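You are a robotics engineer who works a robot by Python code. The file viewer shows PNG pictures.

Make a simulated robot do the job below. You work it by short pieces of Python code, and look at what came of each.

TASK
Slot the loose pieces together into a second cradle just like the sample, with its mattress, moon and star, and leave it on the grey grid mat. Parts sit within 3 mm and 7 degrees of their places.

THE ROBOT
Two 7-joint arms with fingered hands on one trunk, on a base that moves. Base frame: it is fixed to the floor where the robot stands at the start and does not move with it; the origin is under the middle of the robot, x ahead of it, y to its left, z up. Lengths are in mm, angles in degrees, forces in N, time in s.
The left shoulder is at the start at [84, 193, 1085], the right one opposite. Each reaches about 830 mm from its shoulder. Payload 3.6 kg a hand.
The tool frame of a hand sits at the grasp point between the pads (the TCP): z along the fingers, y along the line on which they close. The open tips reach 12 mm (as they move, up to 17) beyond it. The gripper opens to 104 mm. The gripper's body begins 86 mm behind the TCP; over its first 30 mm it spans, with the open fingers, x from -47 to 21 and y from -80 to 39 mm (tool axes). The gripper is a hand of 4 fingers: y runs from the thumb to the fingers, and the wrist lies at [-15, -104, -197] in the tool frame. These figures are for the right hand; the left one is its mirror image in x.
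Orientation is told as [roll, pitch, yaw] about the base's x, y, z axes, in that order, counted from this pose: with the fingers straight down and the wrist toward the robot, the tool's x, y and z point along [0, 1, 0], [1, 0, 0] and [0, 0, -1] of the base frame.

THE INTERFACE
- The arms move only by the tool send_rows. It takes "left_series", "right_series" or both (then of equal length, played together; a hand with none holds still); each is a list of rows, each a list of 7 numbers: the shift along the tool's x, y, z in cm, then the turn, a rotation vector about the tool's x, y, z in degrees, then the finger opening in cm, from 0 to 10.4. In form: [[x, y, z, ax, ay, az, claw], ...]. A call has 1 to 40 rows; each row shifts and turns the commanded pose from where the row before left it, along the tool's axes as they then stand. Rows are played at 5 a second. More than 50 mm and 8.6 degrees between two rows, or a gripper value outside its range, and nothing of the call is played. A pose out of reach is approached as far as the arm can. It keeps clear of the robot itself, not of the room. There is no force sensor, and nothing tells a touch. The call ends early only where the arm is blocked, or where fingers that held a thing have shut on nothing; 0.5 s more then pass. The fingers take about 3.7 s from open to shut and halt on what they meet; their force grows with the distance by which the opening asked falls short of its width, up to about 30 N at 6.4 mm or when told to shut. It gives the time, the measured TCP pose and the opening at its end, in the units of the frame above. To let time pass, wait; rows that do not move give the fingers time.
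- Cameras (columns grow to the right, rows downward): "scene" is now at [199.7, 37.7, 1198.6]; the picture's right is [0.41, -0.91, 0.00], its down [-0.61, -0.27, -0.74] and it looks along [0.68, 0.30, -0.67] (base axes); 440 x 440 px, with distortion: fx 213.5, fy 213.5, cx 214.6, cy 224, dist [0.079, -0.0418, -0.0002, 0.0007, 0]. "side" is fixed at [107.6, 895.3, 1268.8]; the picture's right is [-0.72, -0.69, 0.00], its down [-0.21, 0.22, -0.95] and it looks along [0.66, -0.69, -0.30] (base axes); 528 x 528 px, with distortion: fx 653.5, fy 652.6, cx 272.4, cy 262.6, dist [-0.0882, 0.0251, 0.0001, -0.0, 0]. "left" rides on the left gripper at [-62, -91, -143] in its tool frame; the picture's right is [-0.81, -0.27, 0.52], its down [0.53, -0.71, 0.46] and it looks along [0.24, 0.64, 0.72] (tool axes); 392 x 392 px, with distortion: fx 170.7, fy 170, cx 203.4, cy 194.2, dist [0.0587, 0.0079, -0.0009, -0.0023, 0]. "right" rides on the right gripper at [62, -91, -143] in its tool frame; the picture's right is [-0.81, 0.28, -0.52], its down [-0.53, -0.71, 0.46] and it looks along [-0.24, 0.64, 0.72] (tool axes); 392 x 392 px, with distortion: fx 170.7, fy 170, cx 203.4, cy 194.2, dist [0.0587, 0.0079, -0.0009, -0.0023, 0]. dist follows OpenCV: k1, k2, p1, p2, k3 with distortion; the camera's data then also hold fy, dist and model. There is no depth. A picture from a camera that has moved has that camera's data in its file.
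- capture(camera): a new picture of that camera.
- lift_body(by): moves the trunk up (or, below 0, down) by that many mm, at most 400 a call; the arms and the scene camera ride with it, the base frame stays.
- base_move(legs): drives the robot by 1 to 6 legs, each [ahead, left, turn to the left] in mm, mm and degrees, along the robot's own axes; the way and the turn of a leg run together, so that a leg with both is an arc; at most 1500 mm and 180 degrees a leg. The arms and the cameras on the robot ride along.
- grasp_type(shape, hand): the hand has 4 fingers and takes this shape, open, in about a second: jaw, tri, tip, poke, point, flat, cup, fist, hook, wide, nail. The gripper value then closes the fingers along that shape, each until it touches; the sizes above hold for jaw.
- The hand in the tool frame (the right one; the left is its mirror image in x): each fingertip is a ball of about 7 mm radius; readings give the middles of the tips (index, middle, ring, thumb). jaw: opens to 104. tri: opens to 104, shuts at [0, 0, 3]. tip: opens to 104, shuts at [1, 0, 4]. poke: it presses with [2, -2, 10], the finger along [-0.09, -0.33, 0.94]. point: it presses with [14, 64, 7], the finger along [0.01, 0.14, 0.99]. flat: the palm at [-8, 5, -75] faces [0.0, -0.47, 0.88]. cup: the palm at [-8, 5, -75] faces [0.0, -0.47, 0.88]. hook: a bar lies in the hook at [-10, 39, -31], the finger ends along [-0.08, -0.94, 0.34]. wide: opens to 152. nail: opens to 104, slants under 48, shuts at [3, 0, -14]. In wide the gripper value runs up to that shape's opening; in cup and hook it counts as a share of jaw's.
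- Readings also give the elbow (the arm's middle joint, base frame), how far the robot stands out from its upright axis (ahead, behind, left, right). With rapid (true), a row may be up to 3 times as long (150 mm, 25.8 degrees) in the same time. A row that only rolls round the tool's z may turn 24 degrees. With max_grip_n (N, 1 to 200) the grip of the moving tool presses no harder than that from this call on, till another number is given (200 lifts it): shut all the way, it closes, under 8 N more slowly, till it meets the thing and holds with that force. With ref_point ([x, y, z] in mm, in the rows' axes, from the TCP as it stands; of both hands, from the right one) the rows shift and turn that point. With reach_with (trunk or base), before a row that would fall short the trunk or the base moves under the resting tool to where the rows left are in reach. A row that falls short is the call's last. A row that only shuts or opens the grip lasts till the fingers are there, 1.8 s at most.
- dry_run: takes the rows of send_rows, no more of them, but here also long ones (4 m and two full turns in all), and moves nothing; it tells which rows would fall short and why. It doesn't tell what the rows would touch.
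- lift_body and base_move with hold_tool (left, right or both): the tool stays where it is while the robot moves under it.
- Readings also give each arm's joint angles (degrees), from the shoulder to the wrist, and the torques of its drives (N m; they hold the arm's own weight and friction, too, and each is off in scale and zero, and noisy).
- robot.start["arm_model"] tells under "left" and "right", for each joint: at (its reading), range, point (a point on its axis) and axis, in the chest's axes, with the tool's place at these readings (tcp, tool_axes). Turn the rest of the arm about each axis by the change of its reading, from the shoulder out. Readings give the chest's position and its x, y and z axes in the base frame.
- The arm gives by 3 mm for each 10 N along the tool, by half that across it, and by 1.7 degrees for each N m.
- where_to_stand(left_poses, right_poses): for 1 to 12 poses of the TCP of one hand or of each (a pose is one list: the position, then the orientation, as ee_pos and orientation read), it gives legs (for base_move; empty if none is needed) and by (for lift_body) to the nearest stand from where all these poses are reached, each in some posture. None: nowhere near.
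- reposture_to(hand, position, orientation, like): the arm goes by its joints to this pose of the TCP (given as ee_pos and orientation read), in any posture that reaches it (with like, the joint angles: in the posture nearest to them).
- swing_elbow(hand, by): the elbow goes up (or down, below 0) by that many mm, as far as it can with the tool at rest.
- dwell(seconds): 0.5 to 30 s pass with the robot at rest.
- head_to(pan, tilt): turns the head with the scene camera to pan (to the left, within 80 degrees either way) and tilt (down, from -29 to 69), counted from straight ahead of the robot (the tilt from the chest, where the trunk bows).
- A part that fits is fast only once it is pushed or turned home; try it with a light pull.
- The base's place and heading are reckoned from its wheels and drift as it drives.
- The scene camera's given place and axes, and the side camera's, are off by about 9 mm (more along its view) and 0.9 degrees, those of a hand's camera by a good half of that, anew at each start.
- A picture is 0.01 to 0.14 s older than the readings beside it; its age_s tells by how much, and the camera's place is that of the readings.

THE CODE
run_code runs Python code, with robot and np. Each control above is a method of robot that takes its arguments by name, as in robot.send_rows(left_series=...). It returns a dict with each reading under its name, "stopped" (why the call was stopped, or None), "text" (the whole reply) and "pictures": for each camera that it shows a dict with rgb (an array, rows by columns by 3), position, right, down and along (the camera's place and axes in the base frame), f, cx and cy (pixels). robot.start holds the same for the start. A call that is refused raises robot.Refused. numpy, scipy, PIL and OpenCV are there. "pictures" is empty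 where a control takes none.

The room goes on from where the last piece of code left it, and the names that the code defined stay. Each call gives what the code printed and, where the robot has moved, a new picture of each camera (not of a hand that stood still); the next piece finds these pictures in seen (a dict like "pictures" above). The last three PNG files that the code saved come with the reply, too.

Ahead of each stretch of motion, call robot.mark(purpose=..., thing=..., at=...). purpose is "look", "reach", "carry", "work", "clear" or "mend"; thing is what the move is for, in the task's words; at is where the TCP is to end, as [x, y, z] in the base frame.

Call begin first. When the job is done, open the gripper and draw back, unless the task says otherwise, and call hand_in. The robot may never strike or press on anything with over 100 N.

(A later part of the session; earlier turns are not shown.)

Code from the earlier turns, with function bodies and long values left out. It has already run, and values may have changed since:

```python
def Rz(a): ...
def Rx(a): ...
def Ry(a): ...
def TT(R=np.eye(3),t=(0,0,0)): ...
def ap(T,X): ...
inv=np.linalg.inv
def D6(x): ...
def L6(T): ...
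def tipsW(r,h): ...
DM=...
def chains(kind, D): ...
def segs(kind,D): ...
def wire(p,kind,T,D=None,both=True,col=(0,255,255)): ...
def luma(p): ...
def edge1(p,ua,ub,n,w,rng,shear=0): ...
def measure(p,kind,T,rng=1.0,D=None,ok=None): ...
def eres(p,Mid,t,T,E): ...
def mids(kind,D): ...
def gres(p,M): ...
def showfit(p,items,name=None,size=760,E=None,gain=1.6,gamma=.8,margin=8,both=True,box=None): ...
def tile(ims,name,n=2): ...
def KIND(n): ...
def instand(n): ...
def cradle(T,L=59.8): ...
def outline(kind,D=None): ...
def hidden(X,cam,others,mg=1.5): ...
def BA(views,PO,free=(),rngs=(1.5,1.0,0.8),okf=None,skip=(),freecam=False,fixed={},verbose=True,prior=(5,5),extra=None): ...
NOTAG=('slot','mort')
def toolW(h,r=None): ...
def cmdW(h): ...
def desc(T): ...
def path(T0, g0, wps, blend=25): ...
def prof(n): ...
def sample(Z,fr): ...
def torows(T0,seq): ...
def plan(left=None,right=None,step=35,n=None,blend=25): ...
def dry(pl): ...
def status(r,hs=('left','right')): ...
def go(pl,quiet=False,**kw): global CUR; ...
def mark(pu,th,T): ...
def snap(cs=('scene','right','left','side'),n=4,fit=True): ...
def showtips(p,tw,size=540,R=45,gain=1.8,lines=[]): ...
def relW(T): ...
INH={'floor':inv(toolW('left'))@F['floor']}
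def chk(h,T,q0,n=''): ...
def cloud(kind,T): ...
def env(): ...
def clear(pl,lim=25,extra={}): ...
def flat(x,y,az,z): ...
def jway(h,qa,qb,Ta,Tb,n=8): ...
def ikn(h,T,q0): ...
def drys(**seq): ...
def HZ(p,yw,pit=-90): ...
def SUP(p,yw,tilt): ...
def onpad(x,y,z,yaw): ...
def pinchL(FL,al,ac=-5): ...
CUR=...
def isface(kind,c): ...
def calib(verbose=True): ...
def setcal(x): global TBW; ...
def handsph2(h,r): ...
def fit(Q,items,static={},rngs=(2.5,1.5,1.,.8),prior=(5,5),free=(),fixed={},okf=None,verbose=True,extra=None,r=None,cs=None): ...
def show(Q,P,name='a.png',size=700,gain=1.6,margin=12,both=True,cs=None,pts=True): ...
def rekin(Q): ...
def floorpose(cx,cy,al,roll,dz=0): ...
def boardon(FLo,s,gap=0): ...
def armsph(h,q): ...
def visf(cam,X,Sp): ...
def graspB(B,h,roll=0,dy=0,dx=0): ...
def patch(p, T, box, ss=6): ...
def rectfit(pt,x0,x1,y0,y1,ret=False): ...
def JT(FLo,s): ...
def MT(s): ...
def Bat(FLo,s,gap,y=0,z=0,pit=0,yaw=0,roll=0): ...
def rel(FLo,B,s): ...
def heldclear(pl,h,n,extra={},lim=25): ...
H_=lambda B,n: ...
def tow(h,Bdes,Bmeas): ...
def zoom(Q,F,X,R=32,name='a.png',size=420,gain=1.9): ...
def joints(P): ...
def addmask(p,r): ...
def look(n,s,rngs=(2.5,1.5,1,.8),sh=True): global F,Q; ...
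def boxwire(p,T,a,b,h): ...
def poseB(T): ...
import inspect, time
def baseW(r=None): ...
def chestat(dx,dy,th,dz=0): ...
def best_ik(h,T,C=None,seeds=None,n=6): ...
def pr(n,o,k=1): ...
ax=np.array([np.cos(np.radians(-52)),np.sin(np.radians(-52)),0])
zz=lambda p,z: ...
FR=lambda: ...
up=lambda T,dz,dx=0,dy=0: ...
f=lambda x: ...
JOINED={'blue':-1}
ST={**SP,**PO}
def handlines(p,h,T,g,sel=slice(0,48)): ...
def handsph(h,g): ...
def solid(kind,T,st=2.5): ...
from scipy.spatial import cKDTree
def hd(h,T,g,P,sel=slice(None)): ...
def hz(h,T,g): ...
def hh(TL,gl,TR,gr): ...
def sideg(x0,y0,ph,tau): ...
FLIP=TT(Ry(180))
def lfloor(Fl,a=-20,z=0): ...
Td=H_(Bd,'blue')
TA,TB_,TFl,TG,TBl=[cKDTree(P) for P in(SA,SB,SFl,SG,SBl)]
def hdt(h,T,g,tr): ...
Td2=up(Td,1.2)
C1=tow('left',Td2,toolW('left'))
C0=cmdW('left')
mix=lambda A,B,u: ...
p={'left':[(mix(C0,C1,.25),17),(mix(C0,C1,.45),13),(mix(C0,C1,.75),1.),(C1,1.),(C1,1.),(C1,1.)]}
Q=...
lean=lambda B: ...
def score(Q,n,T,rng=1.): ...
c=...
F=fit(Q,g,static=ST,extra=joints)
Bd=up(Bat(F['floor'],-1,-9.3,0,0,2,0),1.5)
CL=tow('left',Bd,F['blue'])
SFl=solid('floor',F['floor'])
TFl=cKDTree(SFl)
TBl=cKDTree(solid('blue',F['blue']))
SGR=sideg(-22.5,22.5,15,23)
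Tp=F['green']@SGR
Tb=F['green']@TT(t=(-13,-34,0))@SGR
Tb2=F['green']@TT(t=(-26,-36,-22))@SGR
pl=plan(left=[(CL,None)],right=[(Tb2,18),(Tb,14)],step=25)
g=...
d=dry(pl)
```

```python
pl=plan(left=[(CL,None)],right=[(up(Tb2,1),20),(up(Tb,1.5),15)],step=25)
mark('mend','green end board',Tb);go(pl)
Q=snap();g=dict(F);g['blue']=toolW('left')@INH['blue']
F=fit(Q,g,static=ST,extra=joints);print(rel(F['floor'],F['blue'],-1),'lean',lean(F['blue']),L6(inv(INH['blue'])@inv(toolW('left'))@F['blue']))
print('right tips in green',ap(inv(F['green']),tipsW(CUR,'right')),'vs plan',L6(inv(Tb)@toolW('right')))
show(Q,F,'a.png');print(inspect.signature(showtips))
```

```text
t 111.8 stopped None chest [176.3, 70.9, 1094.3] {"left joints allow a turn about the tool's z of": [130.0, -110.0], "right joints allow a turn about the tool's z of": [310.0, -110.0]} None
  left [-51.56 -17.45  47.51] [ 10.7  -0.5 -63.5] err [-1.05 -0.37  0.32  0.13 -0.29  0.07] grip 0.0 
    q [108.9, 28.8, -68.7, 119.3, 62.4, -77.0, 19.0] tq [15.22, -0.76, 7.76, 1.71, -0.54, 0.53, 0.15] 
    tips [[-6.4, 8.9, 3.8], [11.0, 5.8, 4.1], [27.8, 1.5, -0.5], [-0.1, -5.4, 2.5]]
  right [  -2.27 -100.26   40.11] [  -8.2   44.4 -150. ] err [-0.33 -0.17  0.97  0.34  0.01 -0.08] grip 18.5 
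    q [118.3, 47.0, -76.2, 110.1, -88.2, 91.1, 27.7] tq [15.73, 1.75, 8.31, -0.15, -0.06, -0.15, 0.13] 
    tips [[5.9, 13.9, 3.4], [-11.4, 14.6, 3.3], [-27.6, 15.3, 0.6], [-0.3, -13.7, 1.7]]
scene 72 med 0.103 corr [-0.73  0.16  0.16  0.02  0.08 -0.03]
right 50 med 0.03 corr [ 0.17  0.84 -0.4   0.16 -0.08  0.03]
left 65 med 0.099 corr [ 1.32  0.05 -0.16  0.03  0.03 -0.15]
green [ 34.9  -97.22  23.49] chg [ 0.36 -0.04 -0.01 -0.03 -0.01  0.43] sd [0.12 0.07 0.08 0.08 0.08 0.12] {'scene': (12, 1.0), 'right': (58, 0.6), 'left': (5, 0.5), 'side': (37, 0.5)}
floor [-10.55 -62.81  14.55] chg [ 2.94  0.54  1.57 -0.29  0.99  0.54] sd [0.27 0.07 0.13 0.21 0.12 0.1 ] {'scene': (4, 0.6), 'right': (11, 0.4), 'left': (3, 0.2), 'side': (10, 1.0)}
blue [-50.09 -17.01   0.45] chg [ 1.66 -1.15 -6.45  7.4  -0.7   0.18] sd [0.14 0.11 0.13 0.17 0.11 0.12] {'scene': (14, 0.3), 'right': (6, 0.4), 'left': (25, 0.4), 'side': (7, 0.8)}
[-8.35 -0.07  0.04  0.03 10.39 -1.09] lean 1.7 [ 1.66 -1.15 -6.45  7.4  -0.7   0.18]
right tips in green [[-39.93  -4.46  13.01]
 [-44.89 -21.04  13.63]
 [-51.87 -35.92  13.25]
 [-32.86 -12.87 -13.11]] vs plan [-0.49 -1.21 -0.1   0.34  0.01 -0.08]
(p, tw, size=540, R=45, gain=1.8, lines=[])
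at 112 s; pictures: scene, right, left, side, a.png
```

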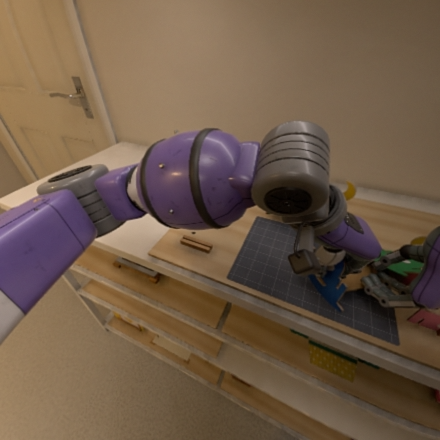

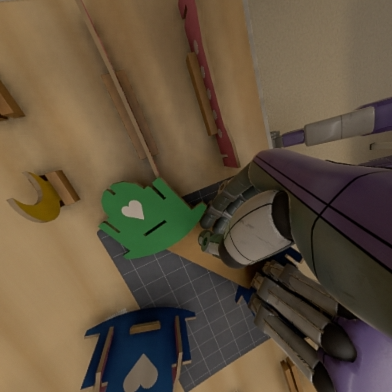

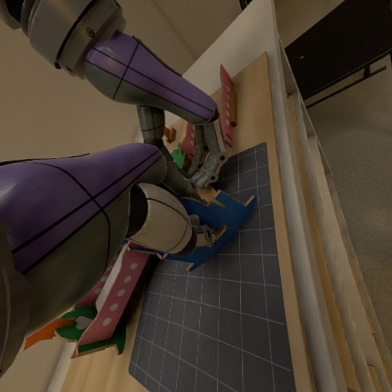

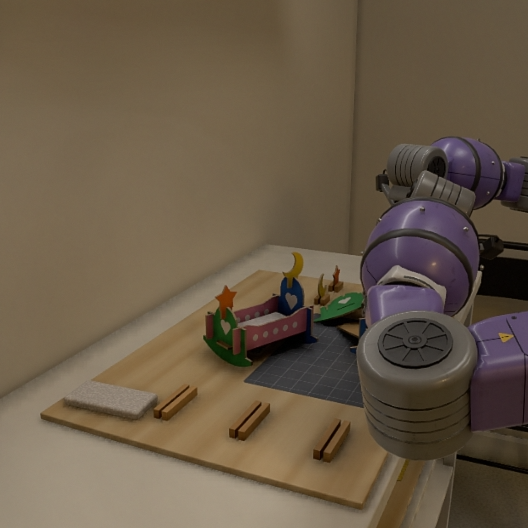

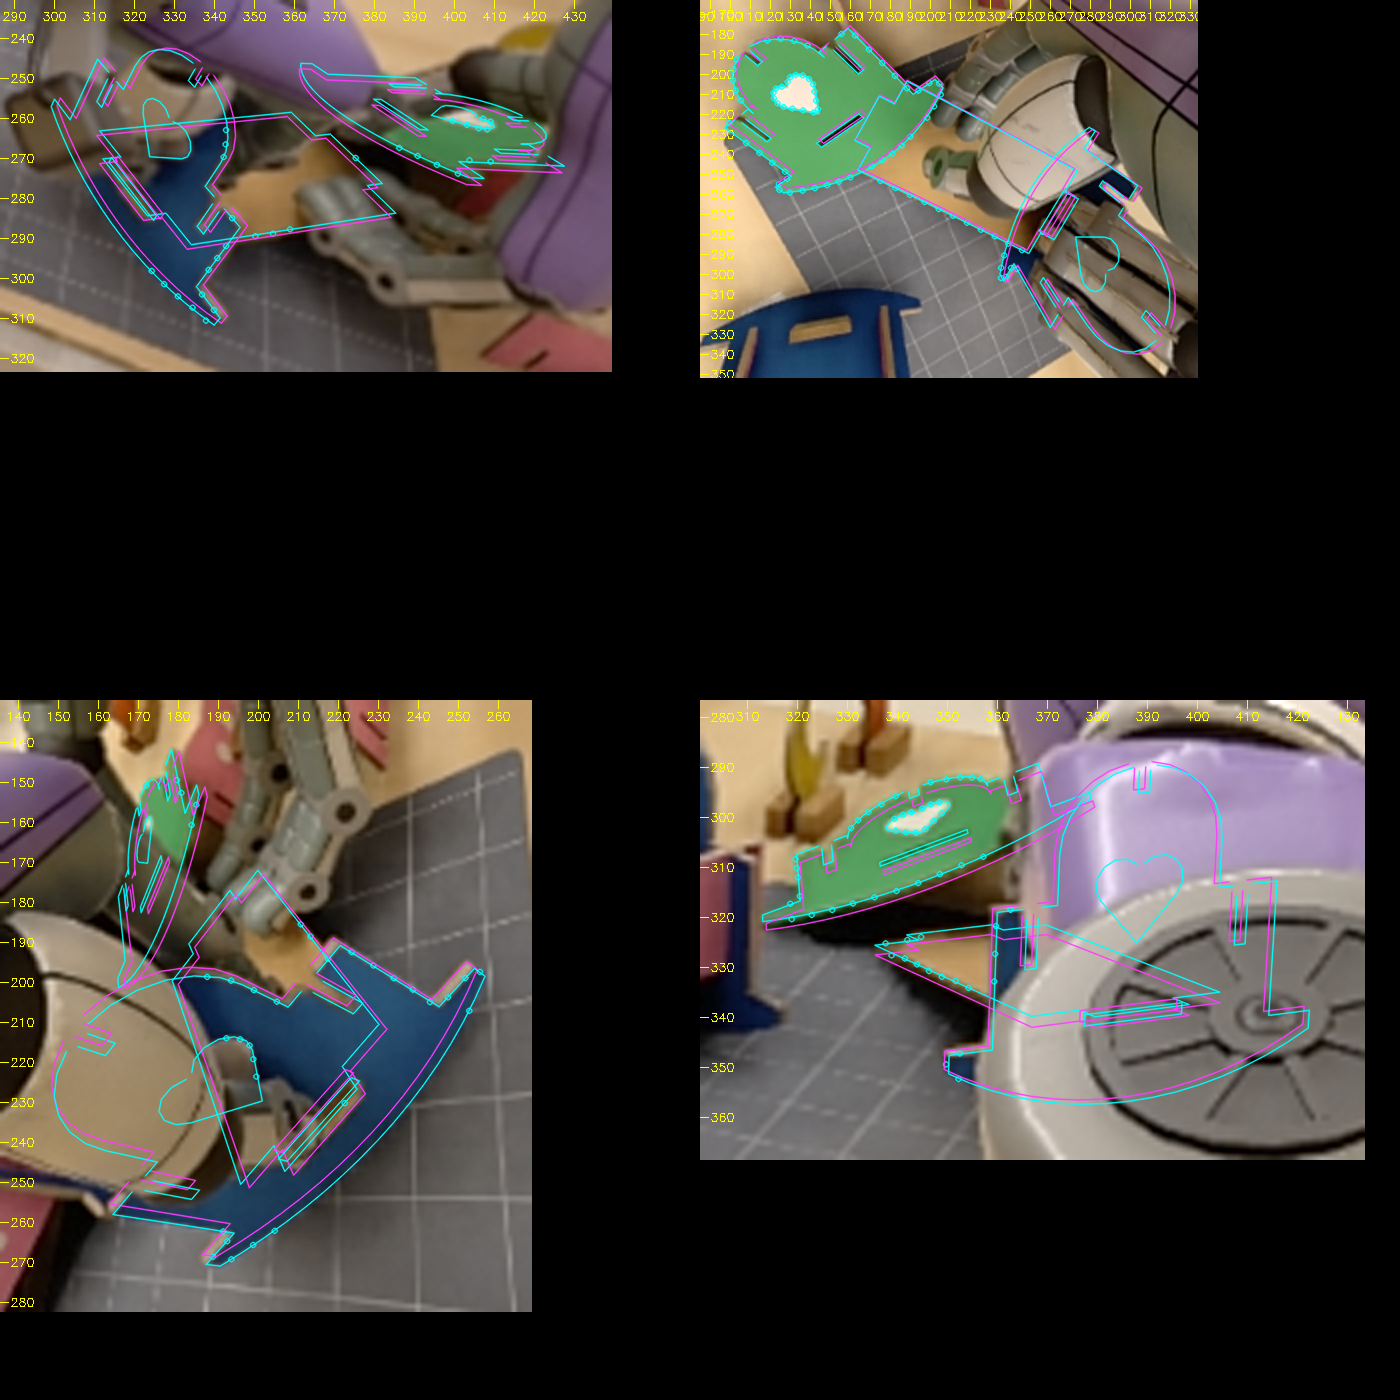

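```python
INH['blue']=inv(toolW('left'))@F['blue']
Tp=F['green']@SGR;Cp=TT(t=Tp[:3,3]-(F['green']@TT(t=(-13,-34,0))@SGR)[:3,3])@cmdW('right')
pl=plan(right=[(Cp,None)],step=14);pl['right']+=[(Cp,1.)]*4
d=dry(pl)
if 'every row' in d['text']:
    mark('mend','green end board',Cp);go(pl,max_grip_n=8)
    Q=snap();F=fit(Q,F,static=ST,extra=joints)
    print('right tips in green',ap(inv(F['green']),tipsW(CUR,'right')))
    show(Q,F,'a.png')
```

```text
9 rows: every row is in reach
right fingertips at the last pose, as now bent (base frame): [[674.0, 83.0, 890.0], [660.0, 92.0, 891.0], [645.0, 99.0, 895.0], [683.0, 101.0, 911.0]]
t 117.2 stopped None chest [176.2, 70.9, 1094.3] {"right joints allow a turn about the tool's z of": [320.0, -110.0]} None
  right [  21.03 -127.61   35.41] [  -8.3   44.  -150. ] err [-0.46 -0.22  0.54 -0.06 -0.09 -0.02] grip 1.4 
    q [117.6, 48.4, -76.0, 104.3, -88.4, 91.3, 20.4] tq [15.41, 1.16, 7.74, -0.17, -0.02, 0.02, 0.07] 
    tips [[5.7, 5.5, 4.5], [-11.8, 8.3, 3.5], [-28.0, 1.5, 0.2], [1.7, -6.8, 1.7]]
scene 77 med 0.102 corr [-0.94  0.22  0.29  0.02  0.1  -0.05]
right 46 med 0.046 corr [ 0.97  1.09 -0.34  0.14 -0.14  0.06]
left 69 med 0.096 corr [ 1.33  0.13 -0.24  0.06  0.01 -0.17]
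green [ 35.14 -98.63  21.93] chg [ 0.35  1.4   1.55 -2.2   0.57  2.69] sd [0.16 0.07 0.09 0.09 0.09 0.17] {'scene': (11, 0.9), 'right': (46, 0.8), 'left': (8, 0.5), 'side': (37, 0.9)}
floor [ -9.95 -62.43  14.61] chg [ 0.09  0.71  0.09  0.14 -0.17  0.5 ] sd [0.17 0.07 0.14 0.24 0.13 0.11] {'scene': (8, 0.5), 'right': (13, 0.5), 'left': (10, 1.1), 'side': (9, 0.7)}
blue [-49.6  -17.36   0.46] chg [-0.15  0.03 -0.58  0.81 -0.24 -0.04] sd [0.13 0.1  0.12 0.17 0.1  0.12] {'scene': (15, 0.5), 'right': (10, 0.5), 'left': (28, 0.4), 'side': (6, 0.4)}
right tips in green [[-22.44  27.7    4.75]
 [-29.85  11.63   6.23]
 [-35.18  -3.33  -1.96]
 [-21.43  23.69  -7.82]]
at 118 s; pictures: scene, right, side, a.png
```

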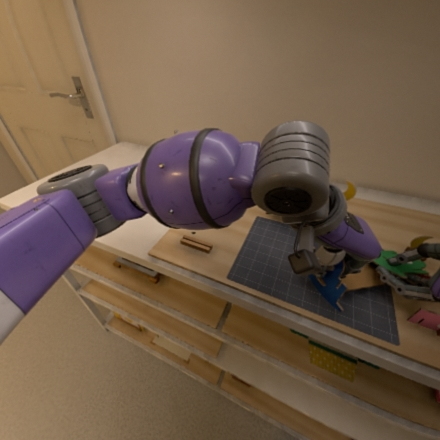

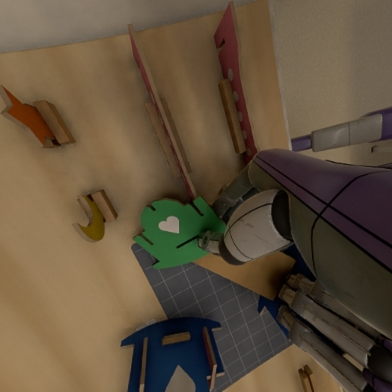

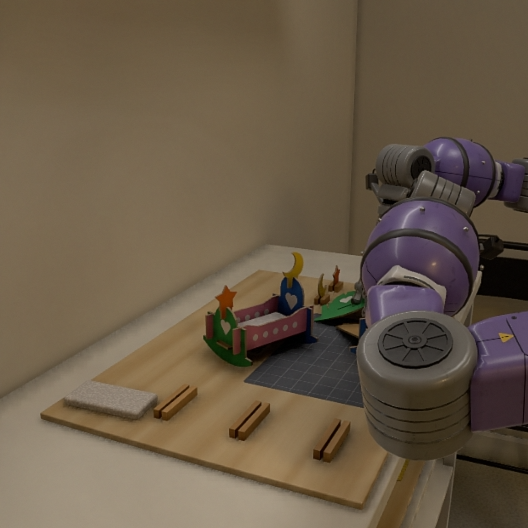

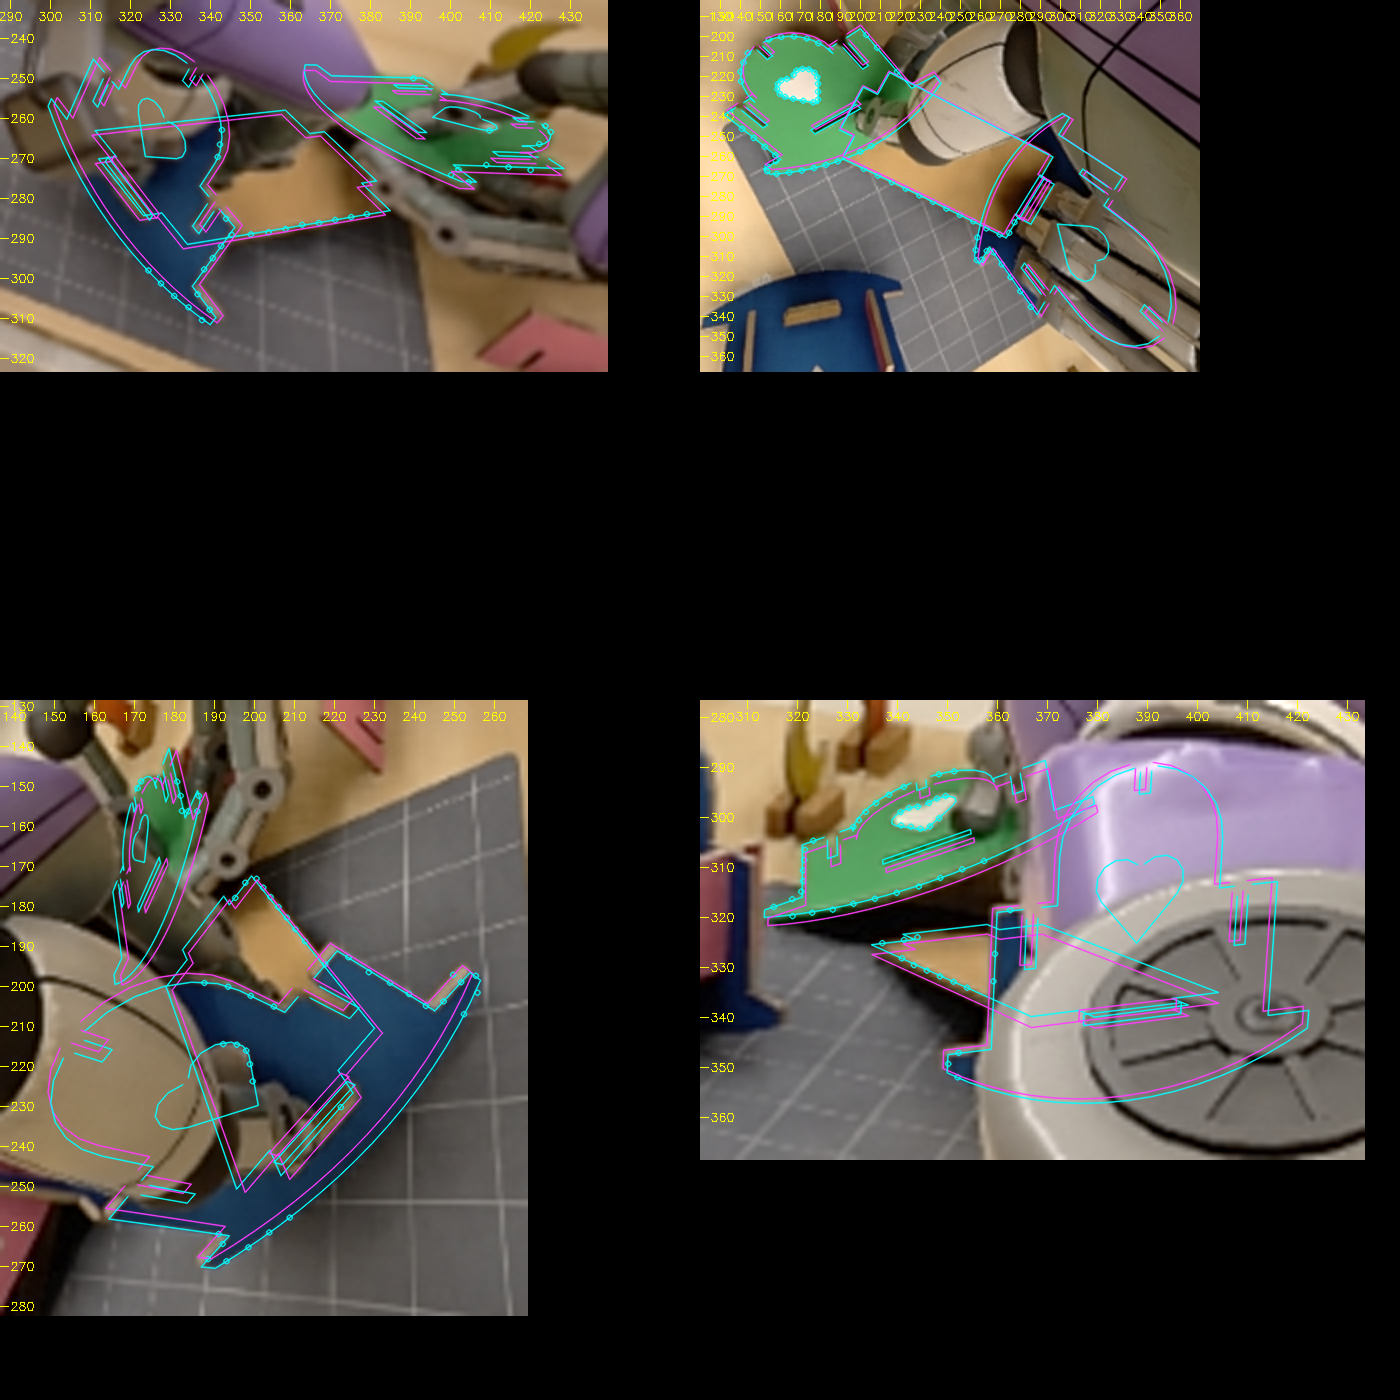

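```python
INH['green']=inv(toolW('right'))@F['green'];print(inv(INH['green']).round(2))
SG2=sideg(-22,23.5,18,3)
ql=CUR['left_joint angles'];qr=CUR['right_joint angles']
def Gh(p,psi,gam,til): return TT(Rz(psi)@Ry(til)@np.array([[0,1,0],[0,0,1],[1,0,0.]]).T@Rz(-gam),p)@TT(t=(0,-40,0))
LG=lambda G,h=58,roll=0,dx=-4:graspB(G@FLIP,h,roll,1.,dx)
E=env();EA=cKDTree(np.vstack(list(E.values())+[solid('blue',F['blue'])]))
for p in((30,40,170),(20,120,170),(40,-40,190)):
  for psi,gam,til in((0,20,0),(-20,20,0),(-20,20,20),(-30,0,20),(-20,35,0),(-35,15,10)):
    G=Gh(p,psi,gam,til);TRh=G@SG2;TLh=LG(G)
    a=best_ik('right',TRh,None,[qr])[0];b=best_ik('left',TLh,None,[ql])[0];b2=best_ik('left',LG(G,105),None,[ql])[0]
    print(p,psi,gam,til,'R %.0f %.0f'%a[:2],a[2].round(0),'L %.0f %.0f'%b[:2],b[2].round(0),'%.0f %.0f'%b2[:2],hh(TLh,20,TRh,1),hdt('right',TRh,1,EA),hdt('left',TLh,1,EA))
```

```text
[[  0.31  -0.38   0.87 -26.04]
 [  0.95   0.09  -0.3   23.18]
 [  0.04   0.92   0.39  -2.29]
 [  0.     0.     0.     1.  ]]
(30, 40, 170) 0 20 0 R 0 26 [ 113.   49.  -67.  118. -117.   50.  -86.] L 0 35 [133.  38. -73. 108.  74. -80.  78.] 0 31 (15.3, (0, 0)) 30.7 88.0
(30, 40, 170) -20 20 0 R 0 15 [ 124.   46.  -80.  129. -138.   69.  -49.] L 0 40 [128.  38. -68. 100.  85. -75.  50.] 0 36 (15.3, (0, 0)) 52.1 84.5
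(30, 40, 170) -20 20 20 R 0 25 [ 123.   45.  -72.  119. -114.   69.  -55.] L 0 30 [138.  27. -80.  77. 103. -85.  42.] 0 26 (15.3, (0, 0)) 49.5 74.3
(30, 40, 170) -30 0 20 R 0 11 [ 119.   46.  -81.  133. -147.   69.  -14.] L 0 25 [144.  19. -86.  74.  99. -90.  27.] 0 21 (15.3, (0, 0)) 48.9 70.3
(30, 40, 170) -20 35 0 R 0 22 [ 133.   39.  -81.  122. -124.   79.  -60.] L 0 45 [119.  42. -61.  99.  92. -67.  48.] 0 44 (15.3, (0, 0)) 58.9 85.7
(30, 40, 170) -35 15 10 R 0 13 [ 133.   41.  -88.  131. -137.   79.  -22.] L 0 33 [135.  30. -75.  82. 100. -82.  27.] 0 29 (15.3, (0, 0)) 52.9 77.3
(20, 120, 170) 0 20 0 R 0 28 [ 118.   37.  -74.  116. -127.   55.  -72.] L 0 32 [130.  51. -69. 112.  79. -79.  69.] 0 32 (15.3, (0, 0)) 63.6 134.4
(20, 120, 170) -20 20 0 R 0 20 [ 133.   31.  -89.  124. -140.   73.  -36.] L 0 40 [126.  50. -65. 103.  91. -75.  41.] 0 35 (15.3, (0, 0)) 82.3 129.4
(20, 120, 170) -20 20 20 R 0 28 [ 128.   32.  -78.  116. -119.   71.  -43.] L 0 28 [138.  39. -80.  82. 106. -87.  36.] 0 24 (15.3, (0, 0)) 78.0 116.4
(20, 120, 170) -30 0 20 R 0 16 [ 133.   30.  -96.  128. -148.   73.    3.] L 0 24 [144.  32. -86.  83.  99. -91.  23.] 0 20 (15.3, (0, 0)) 38.2 117.6
(20, 120, 170) -20 35 0 R 0 28 [ 137.   25.  -85.  116. -125.   82.  -51.] L 0 44 [117.  54. -58. 100. 100. -68.  38.] 0 41 (15.3, (0, 0)) 91.2 125.2
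(20, 120, 170) -35 15 10 R 0 19 [ 139.   24.  -94.  125. -136.   83.  -12.] L 0 32 [135.  41. -75.  87. 103. -83.  20.] 0 27 (15.3, (0, 0)) 65.0 118.6
(40, -40, 190) 0 20 0 R 0 30 [ 109.   59.  -58.  114. -100.   50. -104.] L 0 33 [136.  23. -75.  97.  73. -82.  82.] 0 30 (15.3, (0, 0)) 63.4 72.2
(40, -40, 190) -20 20 0 R 0 16 [ 117.   59.  -67.  128. -127.   63.  -65.] L 0 39 [131.  24. -69.  91.  81. -76.  55.] 0 35 (15.3, (0, 0)) 71.1 65.5
(40, -40, 190) -20 20 20 R 0 27 [ 120.   56.  -65.  117. -104.   68.  -69.] L 0 29 [140.  13. -80.  64. 102. -86.  44.] 0 25 (15.3, (0, 0)) 71.6 58.0
(40, -40, 190) -30 0 20 R 0 11 [ 108.   60.  -63.  133. -135.   62.  -31.] L 0 24 [146.   3. -86.  56.  99. -91.  25.] 0 16 (15.3, (0, 0)) 67.5 67.3
(40, -40, 190) -20 35 0 R 0 22 [ 129.   52.  -72.  122. -118.   77.  -75.] L 0 47 [123.  29. -63.  93.  86. -68.  55.] 0 43 (15.3, (0, 0)) 77.0 57.1
(40, -40, 190) -35 15 10 R 0 12 [ 126.   56.  -76.  132. -131.   74.  -38.] L 0 33 [137.  15. -75.  70.  98. -82.  29.] 0 28 (15.3, (0, 0)) 74.2 62.2
at 118 s; pictures: none, as the robot has not moved
```

```python
B=F['blue'];print(lean(B),lean(B@TT(Rx(-4))))
Bd=up(B@TT(Rx(-3.6)),-.5);CL=tow('left',Bd,B)
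C=cmdW('right');pl=plan(left=[(CL,None)],right=[(up(C,25,-3,2),None,1.6),(up(C,75,0,5),None)],step=22)
d=dry(pl)
if 'every row' in d['text']:
    mark('mend','green end board',pl['right'][-1][0]);go(pl)
    Q=snap();g=dict(F);g['blue']=toolW('left')@INH['blue']
    for p in Q.values(): addmask(p,CUR)
    c=sorted([(score(Q,'green',toolW('right')@inv(sideg(-22,23.5,ph,t)),2),ph,t) for ph in(14,18,22) for t in(-15,-10,-5,0,5,10,15,20)],reverse=True);print(c[:3])
    g['green']=toolW('right')@inv(sideg(-22,23.5,*c[0][1:]))
    F=fit(Q,g,static=ST,extra=joints,rngs=(4,2.5,1.5,1,.8));print(rel(F['floor'],F['blue'],-1),'lean',lean(F['blue']))
    print('right tips in green',ap(inv(F['green']),tipsW(CUR,'right')))
    show(Q,F,'a.png')
```

```text
0.9 4.9
7 rows: every row is in reach
left fingertips at the last pose, as now bent (base frame): [[575.0, 159.0, 908.0], [583.0, 173.0, 911.0], [593.0, 187.0, 918.0], [568.0, 174.0, 911.0]]
right fingertips at the last pose, as now bent (base frame): [[676.0, 92.0, 970.0], [662.0, 100.0, 971.0], [649.0, 111.0, 979.0], [677.0, 102.0, 982.0]]
t 119.8 stopped None chest [176.2, 70.9, 1094.8] {"left joints allow a turn about the tool's z of": [130.0, -150.0], "right joints allow a turn about the tool's z of": [160.0, -190.0]} None
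  left [-51.16 -19.93  45.71] [ 10.4   2.6 -63.5] err [-2.67 -0.8   1.35 -0.26  0.22 -0.03] grip 0.0 
    q [110.3, 26.7, -69.4, 116.5, 64.4, -79.3, 18.2] tq [15.2, -0.7, 8.01, 1.99, -0.49, 0.56, 0.12] 
    tips [[-6.4, 8.9, 3.8], [9.9, 6.3, 4.2], [27.8, 1.5, -0.5], [-0.1, -5.4, 2.5]]
  right [  20.77 -122.95  110.71] [  -8.2   43.9 -150.2] err [-0.36 -0.14  0.03 -0.14  0.15  0.13] grip 2.5 
    q [126.3, 45.8, -73.8, 100.9, -81.5, 98.5, 21.8] tq [15.64, 1.28, 7.52, -0.46, -0.04, -0.26, 0.06] 
    tips [[5.7, 5.5, 4.5], [-10.9, 7.0, 2.8], [-28.0, 1.5, 0.2], [1.7, -6.8, 1.7]]
scene 89 med 0.108 corr [ 0.12  0.34  0.03  0.03 -0.03 -0.03]
right 44 med 0.053 corr [ 0.16  1.29 -0.31  0.02 -0.15 -0.12]
left 73 med 0.073 corr [-0.03  0.31  0.9  -0.07  0.1  -0.03]
[(np.float64(44.633057133017736), 22, 5), (np.float64(44.342717721284735), 18, 5), (np.float64(36.338093928400546), 14, 5)]
green [ 32.43 -95.81  92.06] chg [-0.43  0.41 -0.08  2.42  3.12 -2.98] sd [0.21 0.08 0.07 0.08 0.09 0.24] {'scene': (11, 0.9), 'right': (47, 0.6), 'side': (31, 0.5)}
floor [ -9.03 -63.92  14.14] chg [ 1.78 -0.3  -0.11  0.46 -0.57 -0.33] sd [0.39 0.13 0.16 0.29 0.11 0.18] {'scene': (12, 0.5), 'left': (10, 0.4), 'side': (10, 0.6)}
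blue [-49.14 -17.17  -0.53] chg [-1.57  0.85 -1.04  0.61 -0.25 -0.39] sd [0.23 0.16 0.17 0.2  0.13 0.18] {'scene': (11, 0.7), 'right': (3, 0.1), 'left': (23, 0.4), 'side': (4, 0.4)}
[-8.54 -0.03  0.13 -0.18  7.2  -1.38] lean 4.2
right tips in green [[-20.85  27.44   4.88]
 [-28.07  12.4    6.44]
 [-35.33  -3.3    0.96]
 [-23.09  23.71  -7.62]]
at 120 s; pictures: scene, right, left, side, a.png
```

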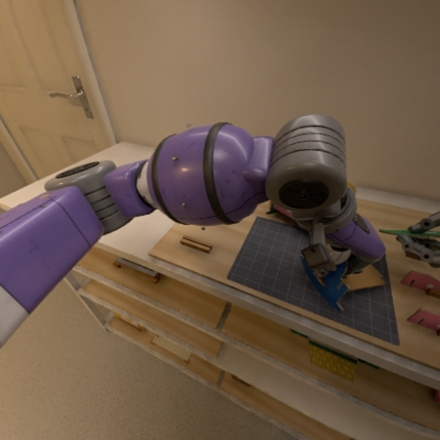

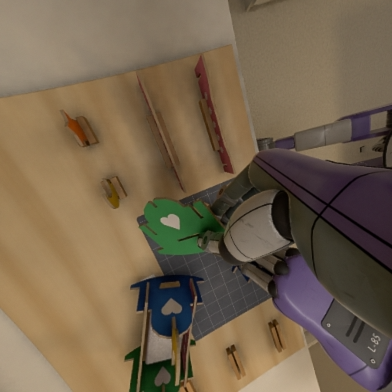

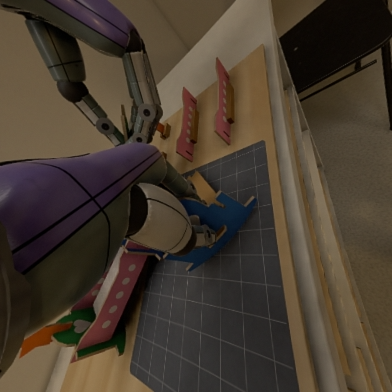

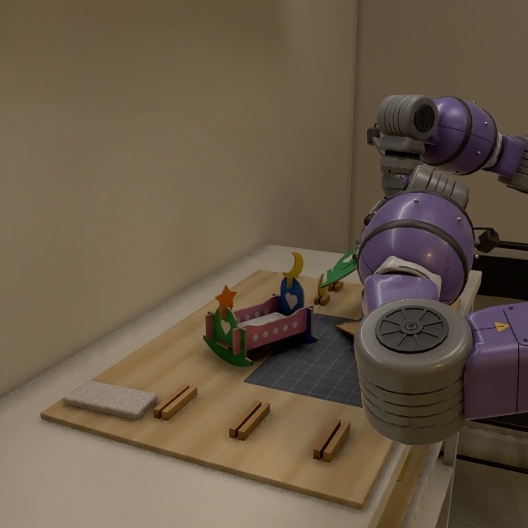

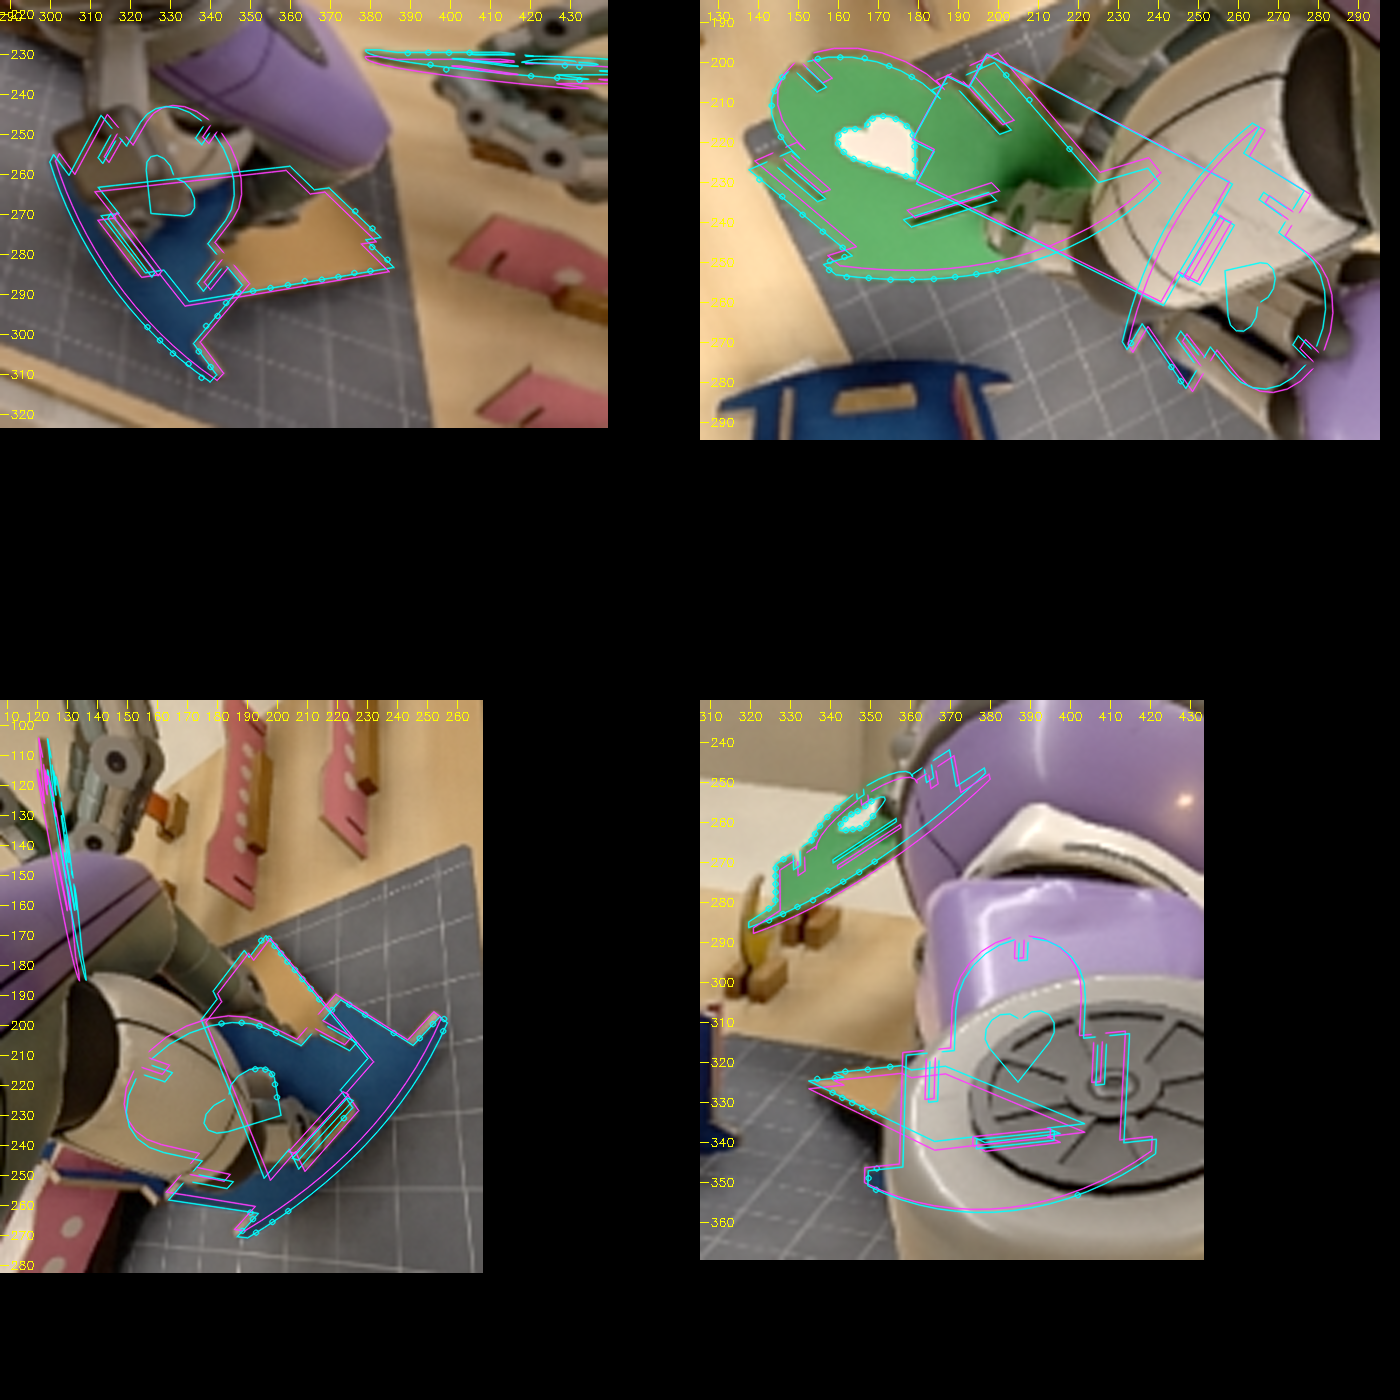

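```python
INH['green']=inv(toolW('right'))@F['green']
C=cmdW('left');C1=TT(t=ax*1.0)@C
mark('mend','blue end board',C1);go({'left':[(C1,15),(C1,15),(C1,15),(C1,15)]})
def lookall(held={},rngs=(2.5,1.5,1,.8),sh=True,names=None,verbose=True):
    global Q,F
    Q=snap();g=dict(F)
    for n,h in held.items(): g[n]=toolW(h)@INH[n]
    F=fit(Q,g,static=ST,extra=joints,rngs=rngs,verbose=verbose)
    for n,s in JOINED.items(): print(n,'rel',rel(F['floor'],F[n],s),'lean',lean(F[n]))
    if sh: show(Q,{n:F[n] for n in names or F},'a.png')
lookall({'green':'right'},names=('blue','floor'))
print(ap(inv(F['blue']),tipsW(CUR,'left')))
```

```text
t 121.0 stopped None chest [176.2, 70.9, 1094.8] {"left joints allow a turn about the tool's z of": [130.0, -150.0]} None
  left [-50.65 -19.69  45.81] [ 10.4   2.6 -63.5] err [-2.3  -1.77  1.37 -0.26  0.22 -0.03] grip 13.0 
    q [110.3, 26.5, -69.4, 116.4, 64.3, -79.3, 18.2] tq [15.72, -1.53, 7.78, 1.88, -0.43, 0.49, 0.12] 
    tips [[-5.7, 15.8, 4.3], [10.5, 14.4, 4.7], [27.7, 14.6, 0.2], [-0.3, -15.8, 4.4]]
scene 87 med 0.097 corr [-0.23  0.37  0.15  0.04  0.01 -0.04]
right 43 med 0.052 corr [ 0.49  1.43 -0.78  0.09 -0.17 -0.08]
left 72 med 0.076 corr [ 0.96 -0.12 -1.68 -0.02  0.04 -0.02]
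green [ 32.07 -95.8   91.44] chg [-0.   -0.04 -0.33 -0.3  -0.1   0.1 ] sd [0.2  0.09 0.08 0.08 0.09 0.22] {'scene': (10, 0.6), 'right': (45, 0.7), 'side': (32, 0.7)}
floor [ -8.45 -64.65  13.97] chg [ 0.94 -0.04  0.02 -0.27 -0.01 -0.31] sd [0.42 0.14 0.21 0.3  0.16 0.19] {'scene': (12, 0.3), 'left': (10, 0.4), 'side': (10, 0.7)}
blue [-49.03 -17.16  -0.54] chg [-0.09 -0.   -0.06 -1.91 -0.47  0.36] sd [0.21 0.19 0.17 0.22 0.15 0.18] {'scene': (10, 0.3), 'left': (25, 0.4), 'side': (3, 0.9)}
blue rel [-8.55  0.03  0.17 -0.16  5.26 -1.57] lean 6.1
[[ 10.84  41.78 -10.71]
 [ -5.07  44.55 -12.65]
 [-20.69  52.41 -15.86]
 [ -1.21  40.91  18.99]]
at 121 s; pictures: scene, left, side, a.png
```

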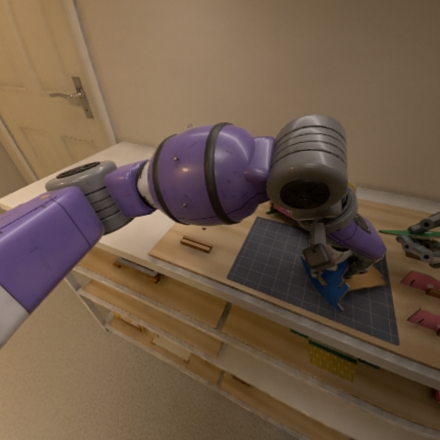

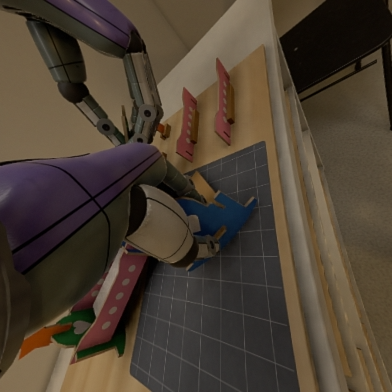

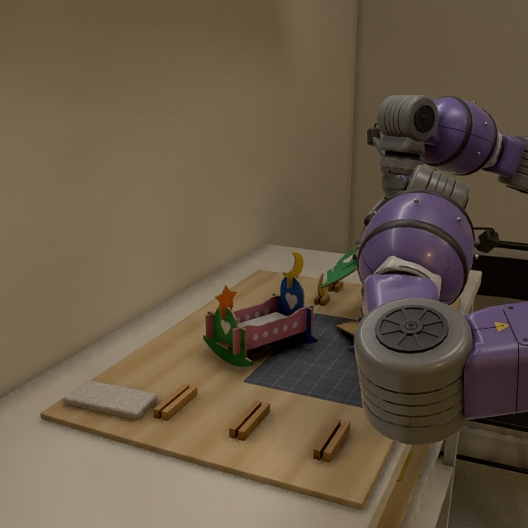

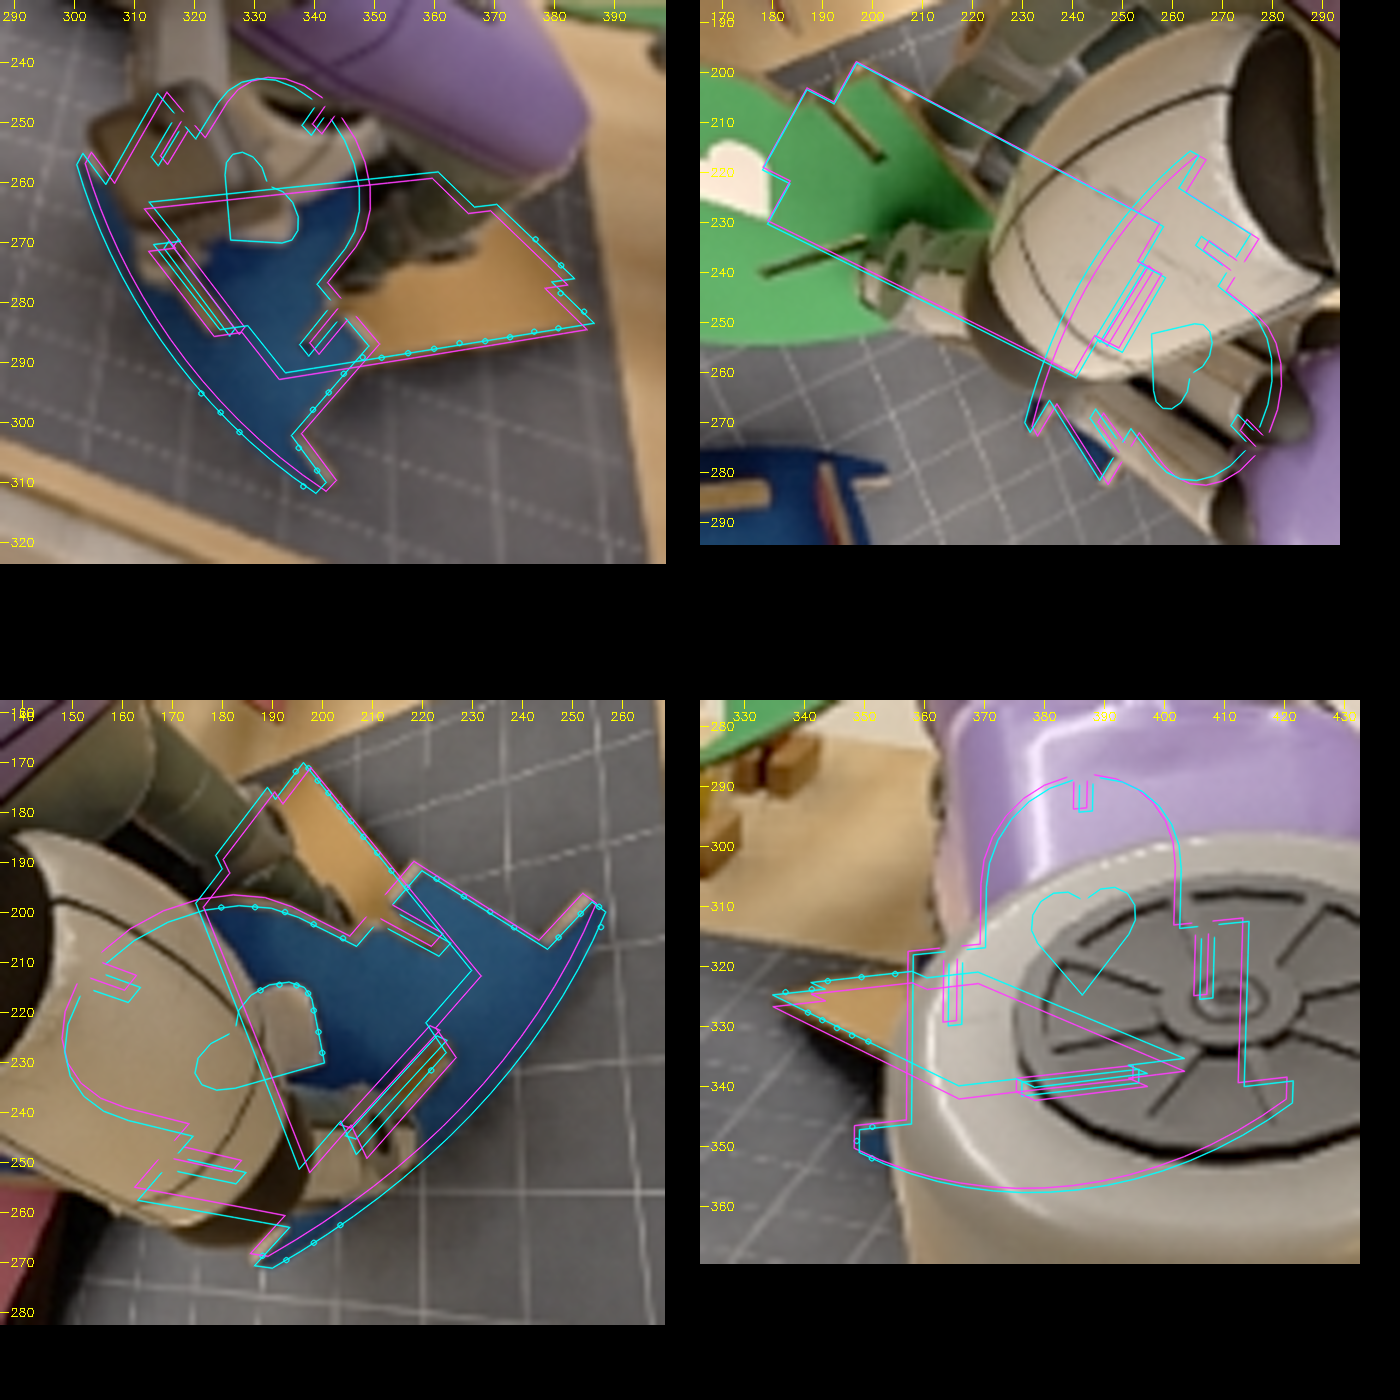

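```python
CUR=robot.dwell(seconds=4)
lookall({'green':'right'},sh=False)
print(ap(inv(F['blue']),tipsW(CUR,'left')))
```

```text
scene 87 med 0.11 corr [-0.27  0.31  0.19  0.03  0.02 -0.03]
right 44 med 0.056 corr [ 0.45  1.5  -0.83  0.1  -0.15 -0.06]
left 72 med 0.083 corr [ 0.93 -0.08 -1.69 -0.02  0.04 -0.02]
green [ 30.49 -95.36  91.25] chg [-1.05 -0.92  0.62 -2.22 -0.57 -1.86] sd [0.22 0.09 0.08 0.08 0.09 0.25] {'scene': (10, 0.7), 'right': (45, 0.7), 'side': (34, 0.6)}
floor [ -8.55 -64.65  14.06] chg [-0.07 -0.08  0.07 -0.21 -0.   -0.  ] sd [0.46 0.17 0.21 0.47 0.15 0.2 ] {'scene': (12, 0.3), 'left': (10, 0.3), 'side': (10, 0.5)}
blue [-49.12 -17.22  -0.48] chg [ 0.11  0.06  0.01  0.02 -0.04  0.09] sd [0.23 0.19 0.17 0.22 0.15 0.19] {'scene': (10, 0.4), 'left': (24, 0.4), 'side': (3, 1.4)}
blue rel [-8.59  0.02  0.16 -0.28  5.28 -1.63] lean 6.0
[[ 10.78  41.69 -10.75]
 [ -5.12  44.49 -12.68]
 [-21.35  52.62 -15.18]
 [ -1.25  40.86  18.96]]
at 125 s; pictures: scene, side
```

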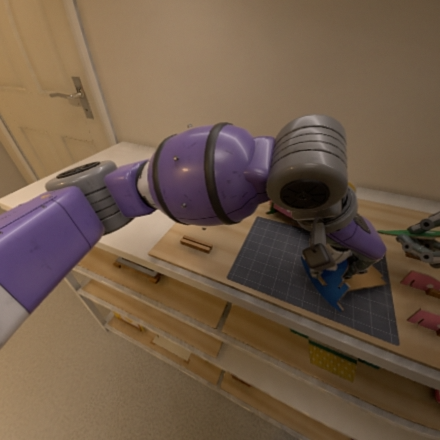

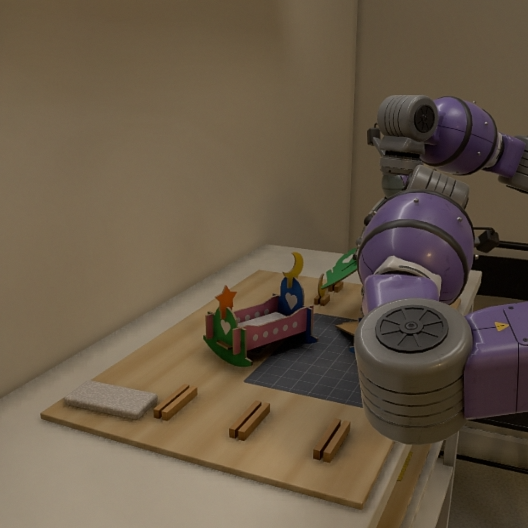

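```python
INH['green']=inv(toolW('right'))@F['green'];print(ap(inv(F['green']),tipsW(CUR,'right')))
GH=Gh((35,25,175),-20,20,15);TRh=GH@inv(INH['green']);TLa=LG(GH,108)
B=F['blue'];C=cmdW('left');uy=B[:3,1];uz=-B[:3,2]
L1=TT(t=uy*12+uz*3)@C;L2=TT(t=uy*85+uz*4)@C;L3=up(mix(L2,TLa,.45),25,-15,25)
CR=cmdW('right');R1=up(mix(CR,TRh,.35),25,8,-25)
pl=plan(left=[(L1,24,3),(L2,26,1.5),(L3,28),(TLa,28)],right=[(R1,None,1.6),(TRh,None)],step=35,blend=18)
TBl=cKDTree(solid('blue',F['blue']));EA=cKDTree(np.vstack(list(env().values())))
for (TL,gl),(TR,gr) in zip(pl['left'],pl['right']):
    X=solid('green',TR@INH['green'],5)
    print(TL[:3,3].round(0),TR[:3,3].round(0),'blue',hdt('left',TL,gl,TBl),hdt('right',TR,gr,TBl),'hh',hh(TL,gl,TR,gr),'green-left',hd('left',TL,gl,X)[0],'green-env',EA.query(X)[0].min().round(0),TBl.query(X)[0].min().round(0))
d=dry(pl)
```

```text
[[-20.67  27.52   5.54]
 [-27.38  12.21   6.58]
 [-34.18  -3.51   0.56]
 [-23.09  22.18  -8.05]]
Traceback (most recent call last):
  File "code102", line 9, in <module>
    X=solid('green',TR@INH['green'],5)
  File "code90", line 15, in solid
    o=outline(kind);g=np.array([(x,y) for x in np.arange(-72,72.1,st) for y in np.arange(-30,101,st) if cv2.pointPolygonTest(o,(x,y),False)>0])
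                                                                                                        ~~~~~~~~~~~~~~~~~~~~^^^^^^^^^^^^^^^
cv2.error: OpenCV(4.12.0) :-1: error: (-5:Bad argument) in function 'pointPolygonTest'
> Overload resolution failed:
>  - Can't parse 'pt'. Sequence item with index 1 has a wrong type
>  - Can't parse 'pt'. Sequence item with index 1 has a wrong type
at 125 s; pictures: none, as the robot has not moved
```

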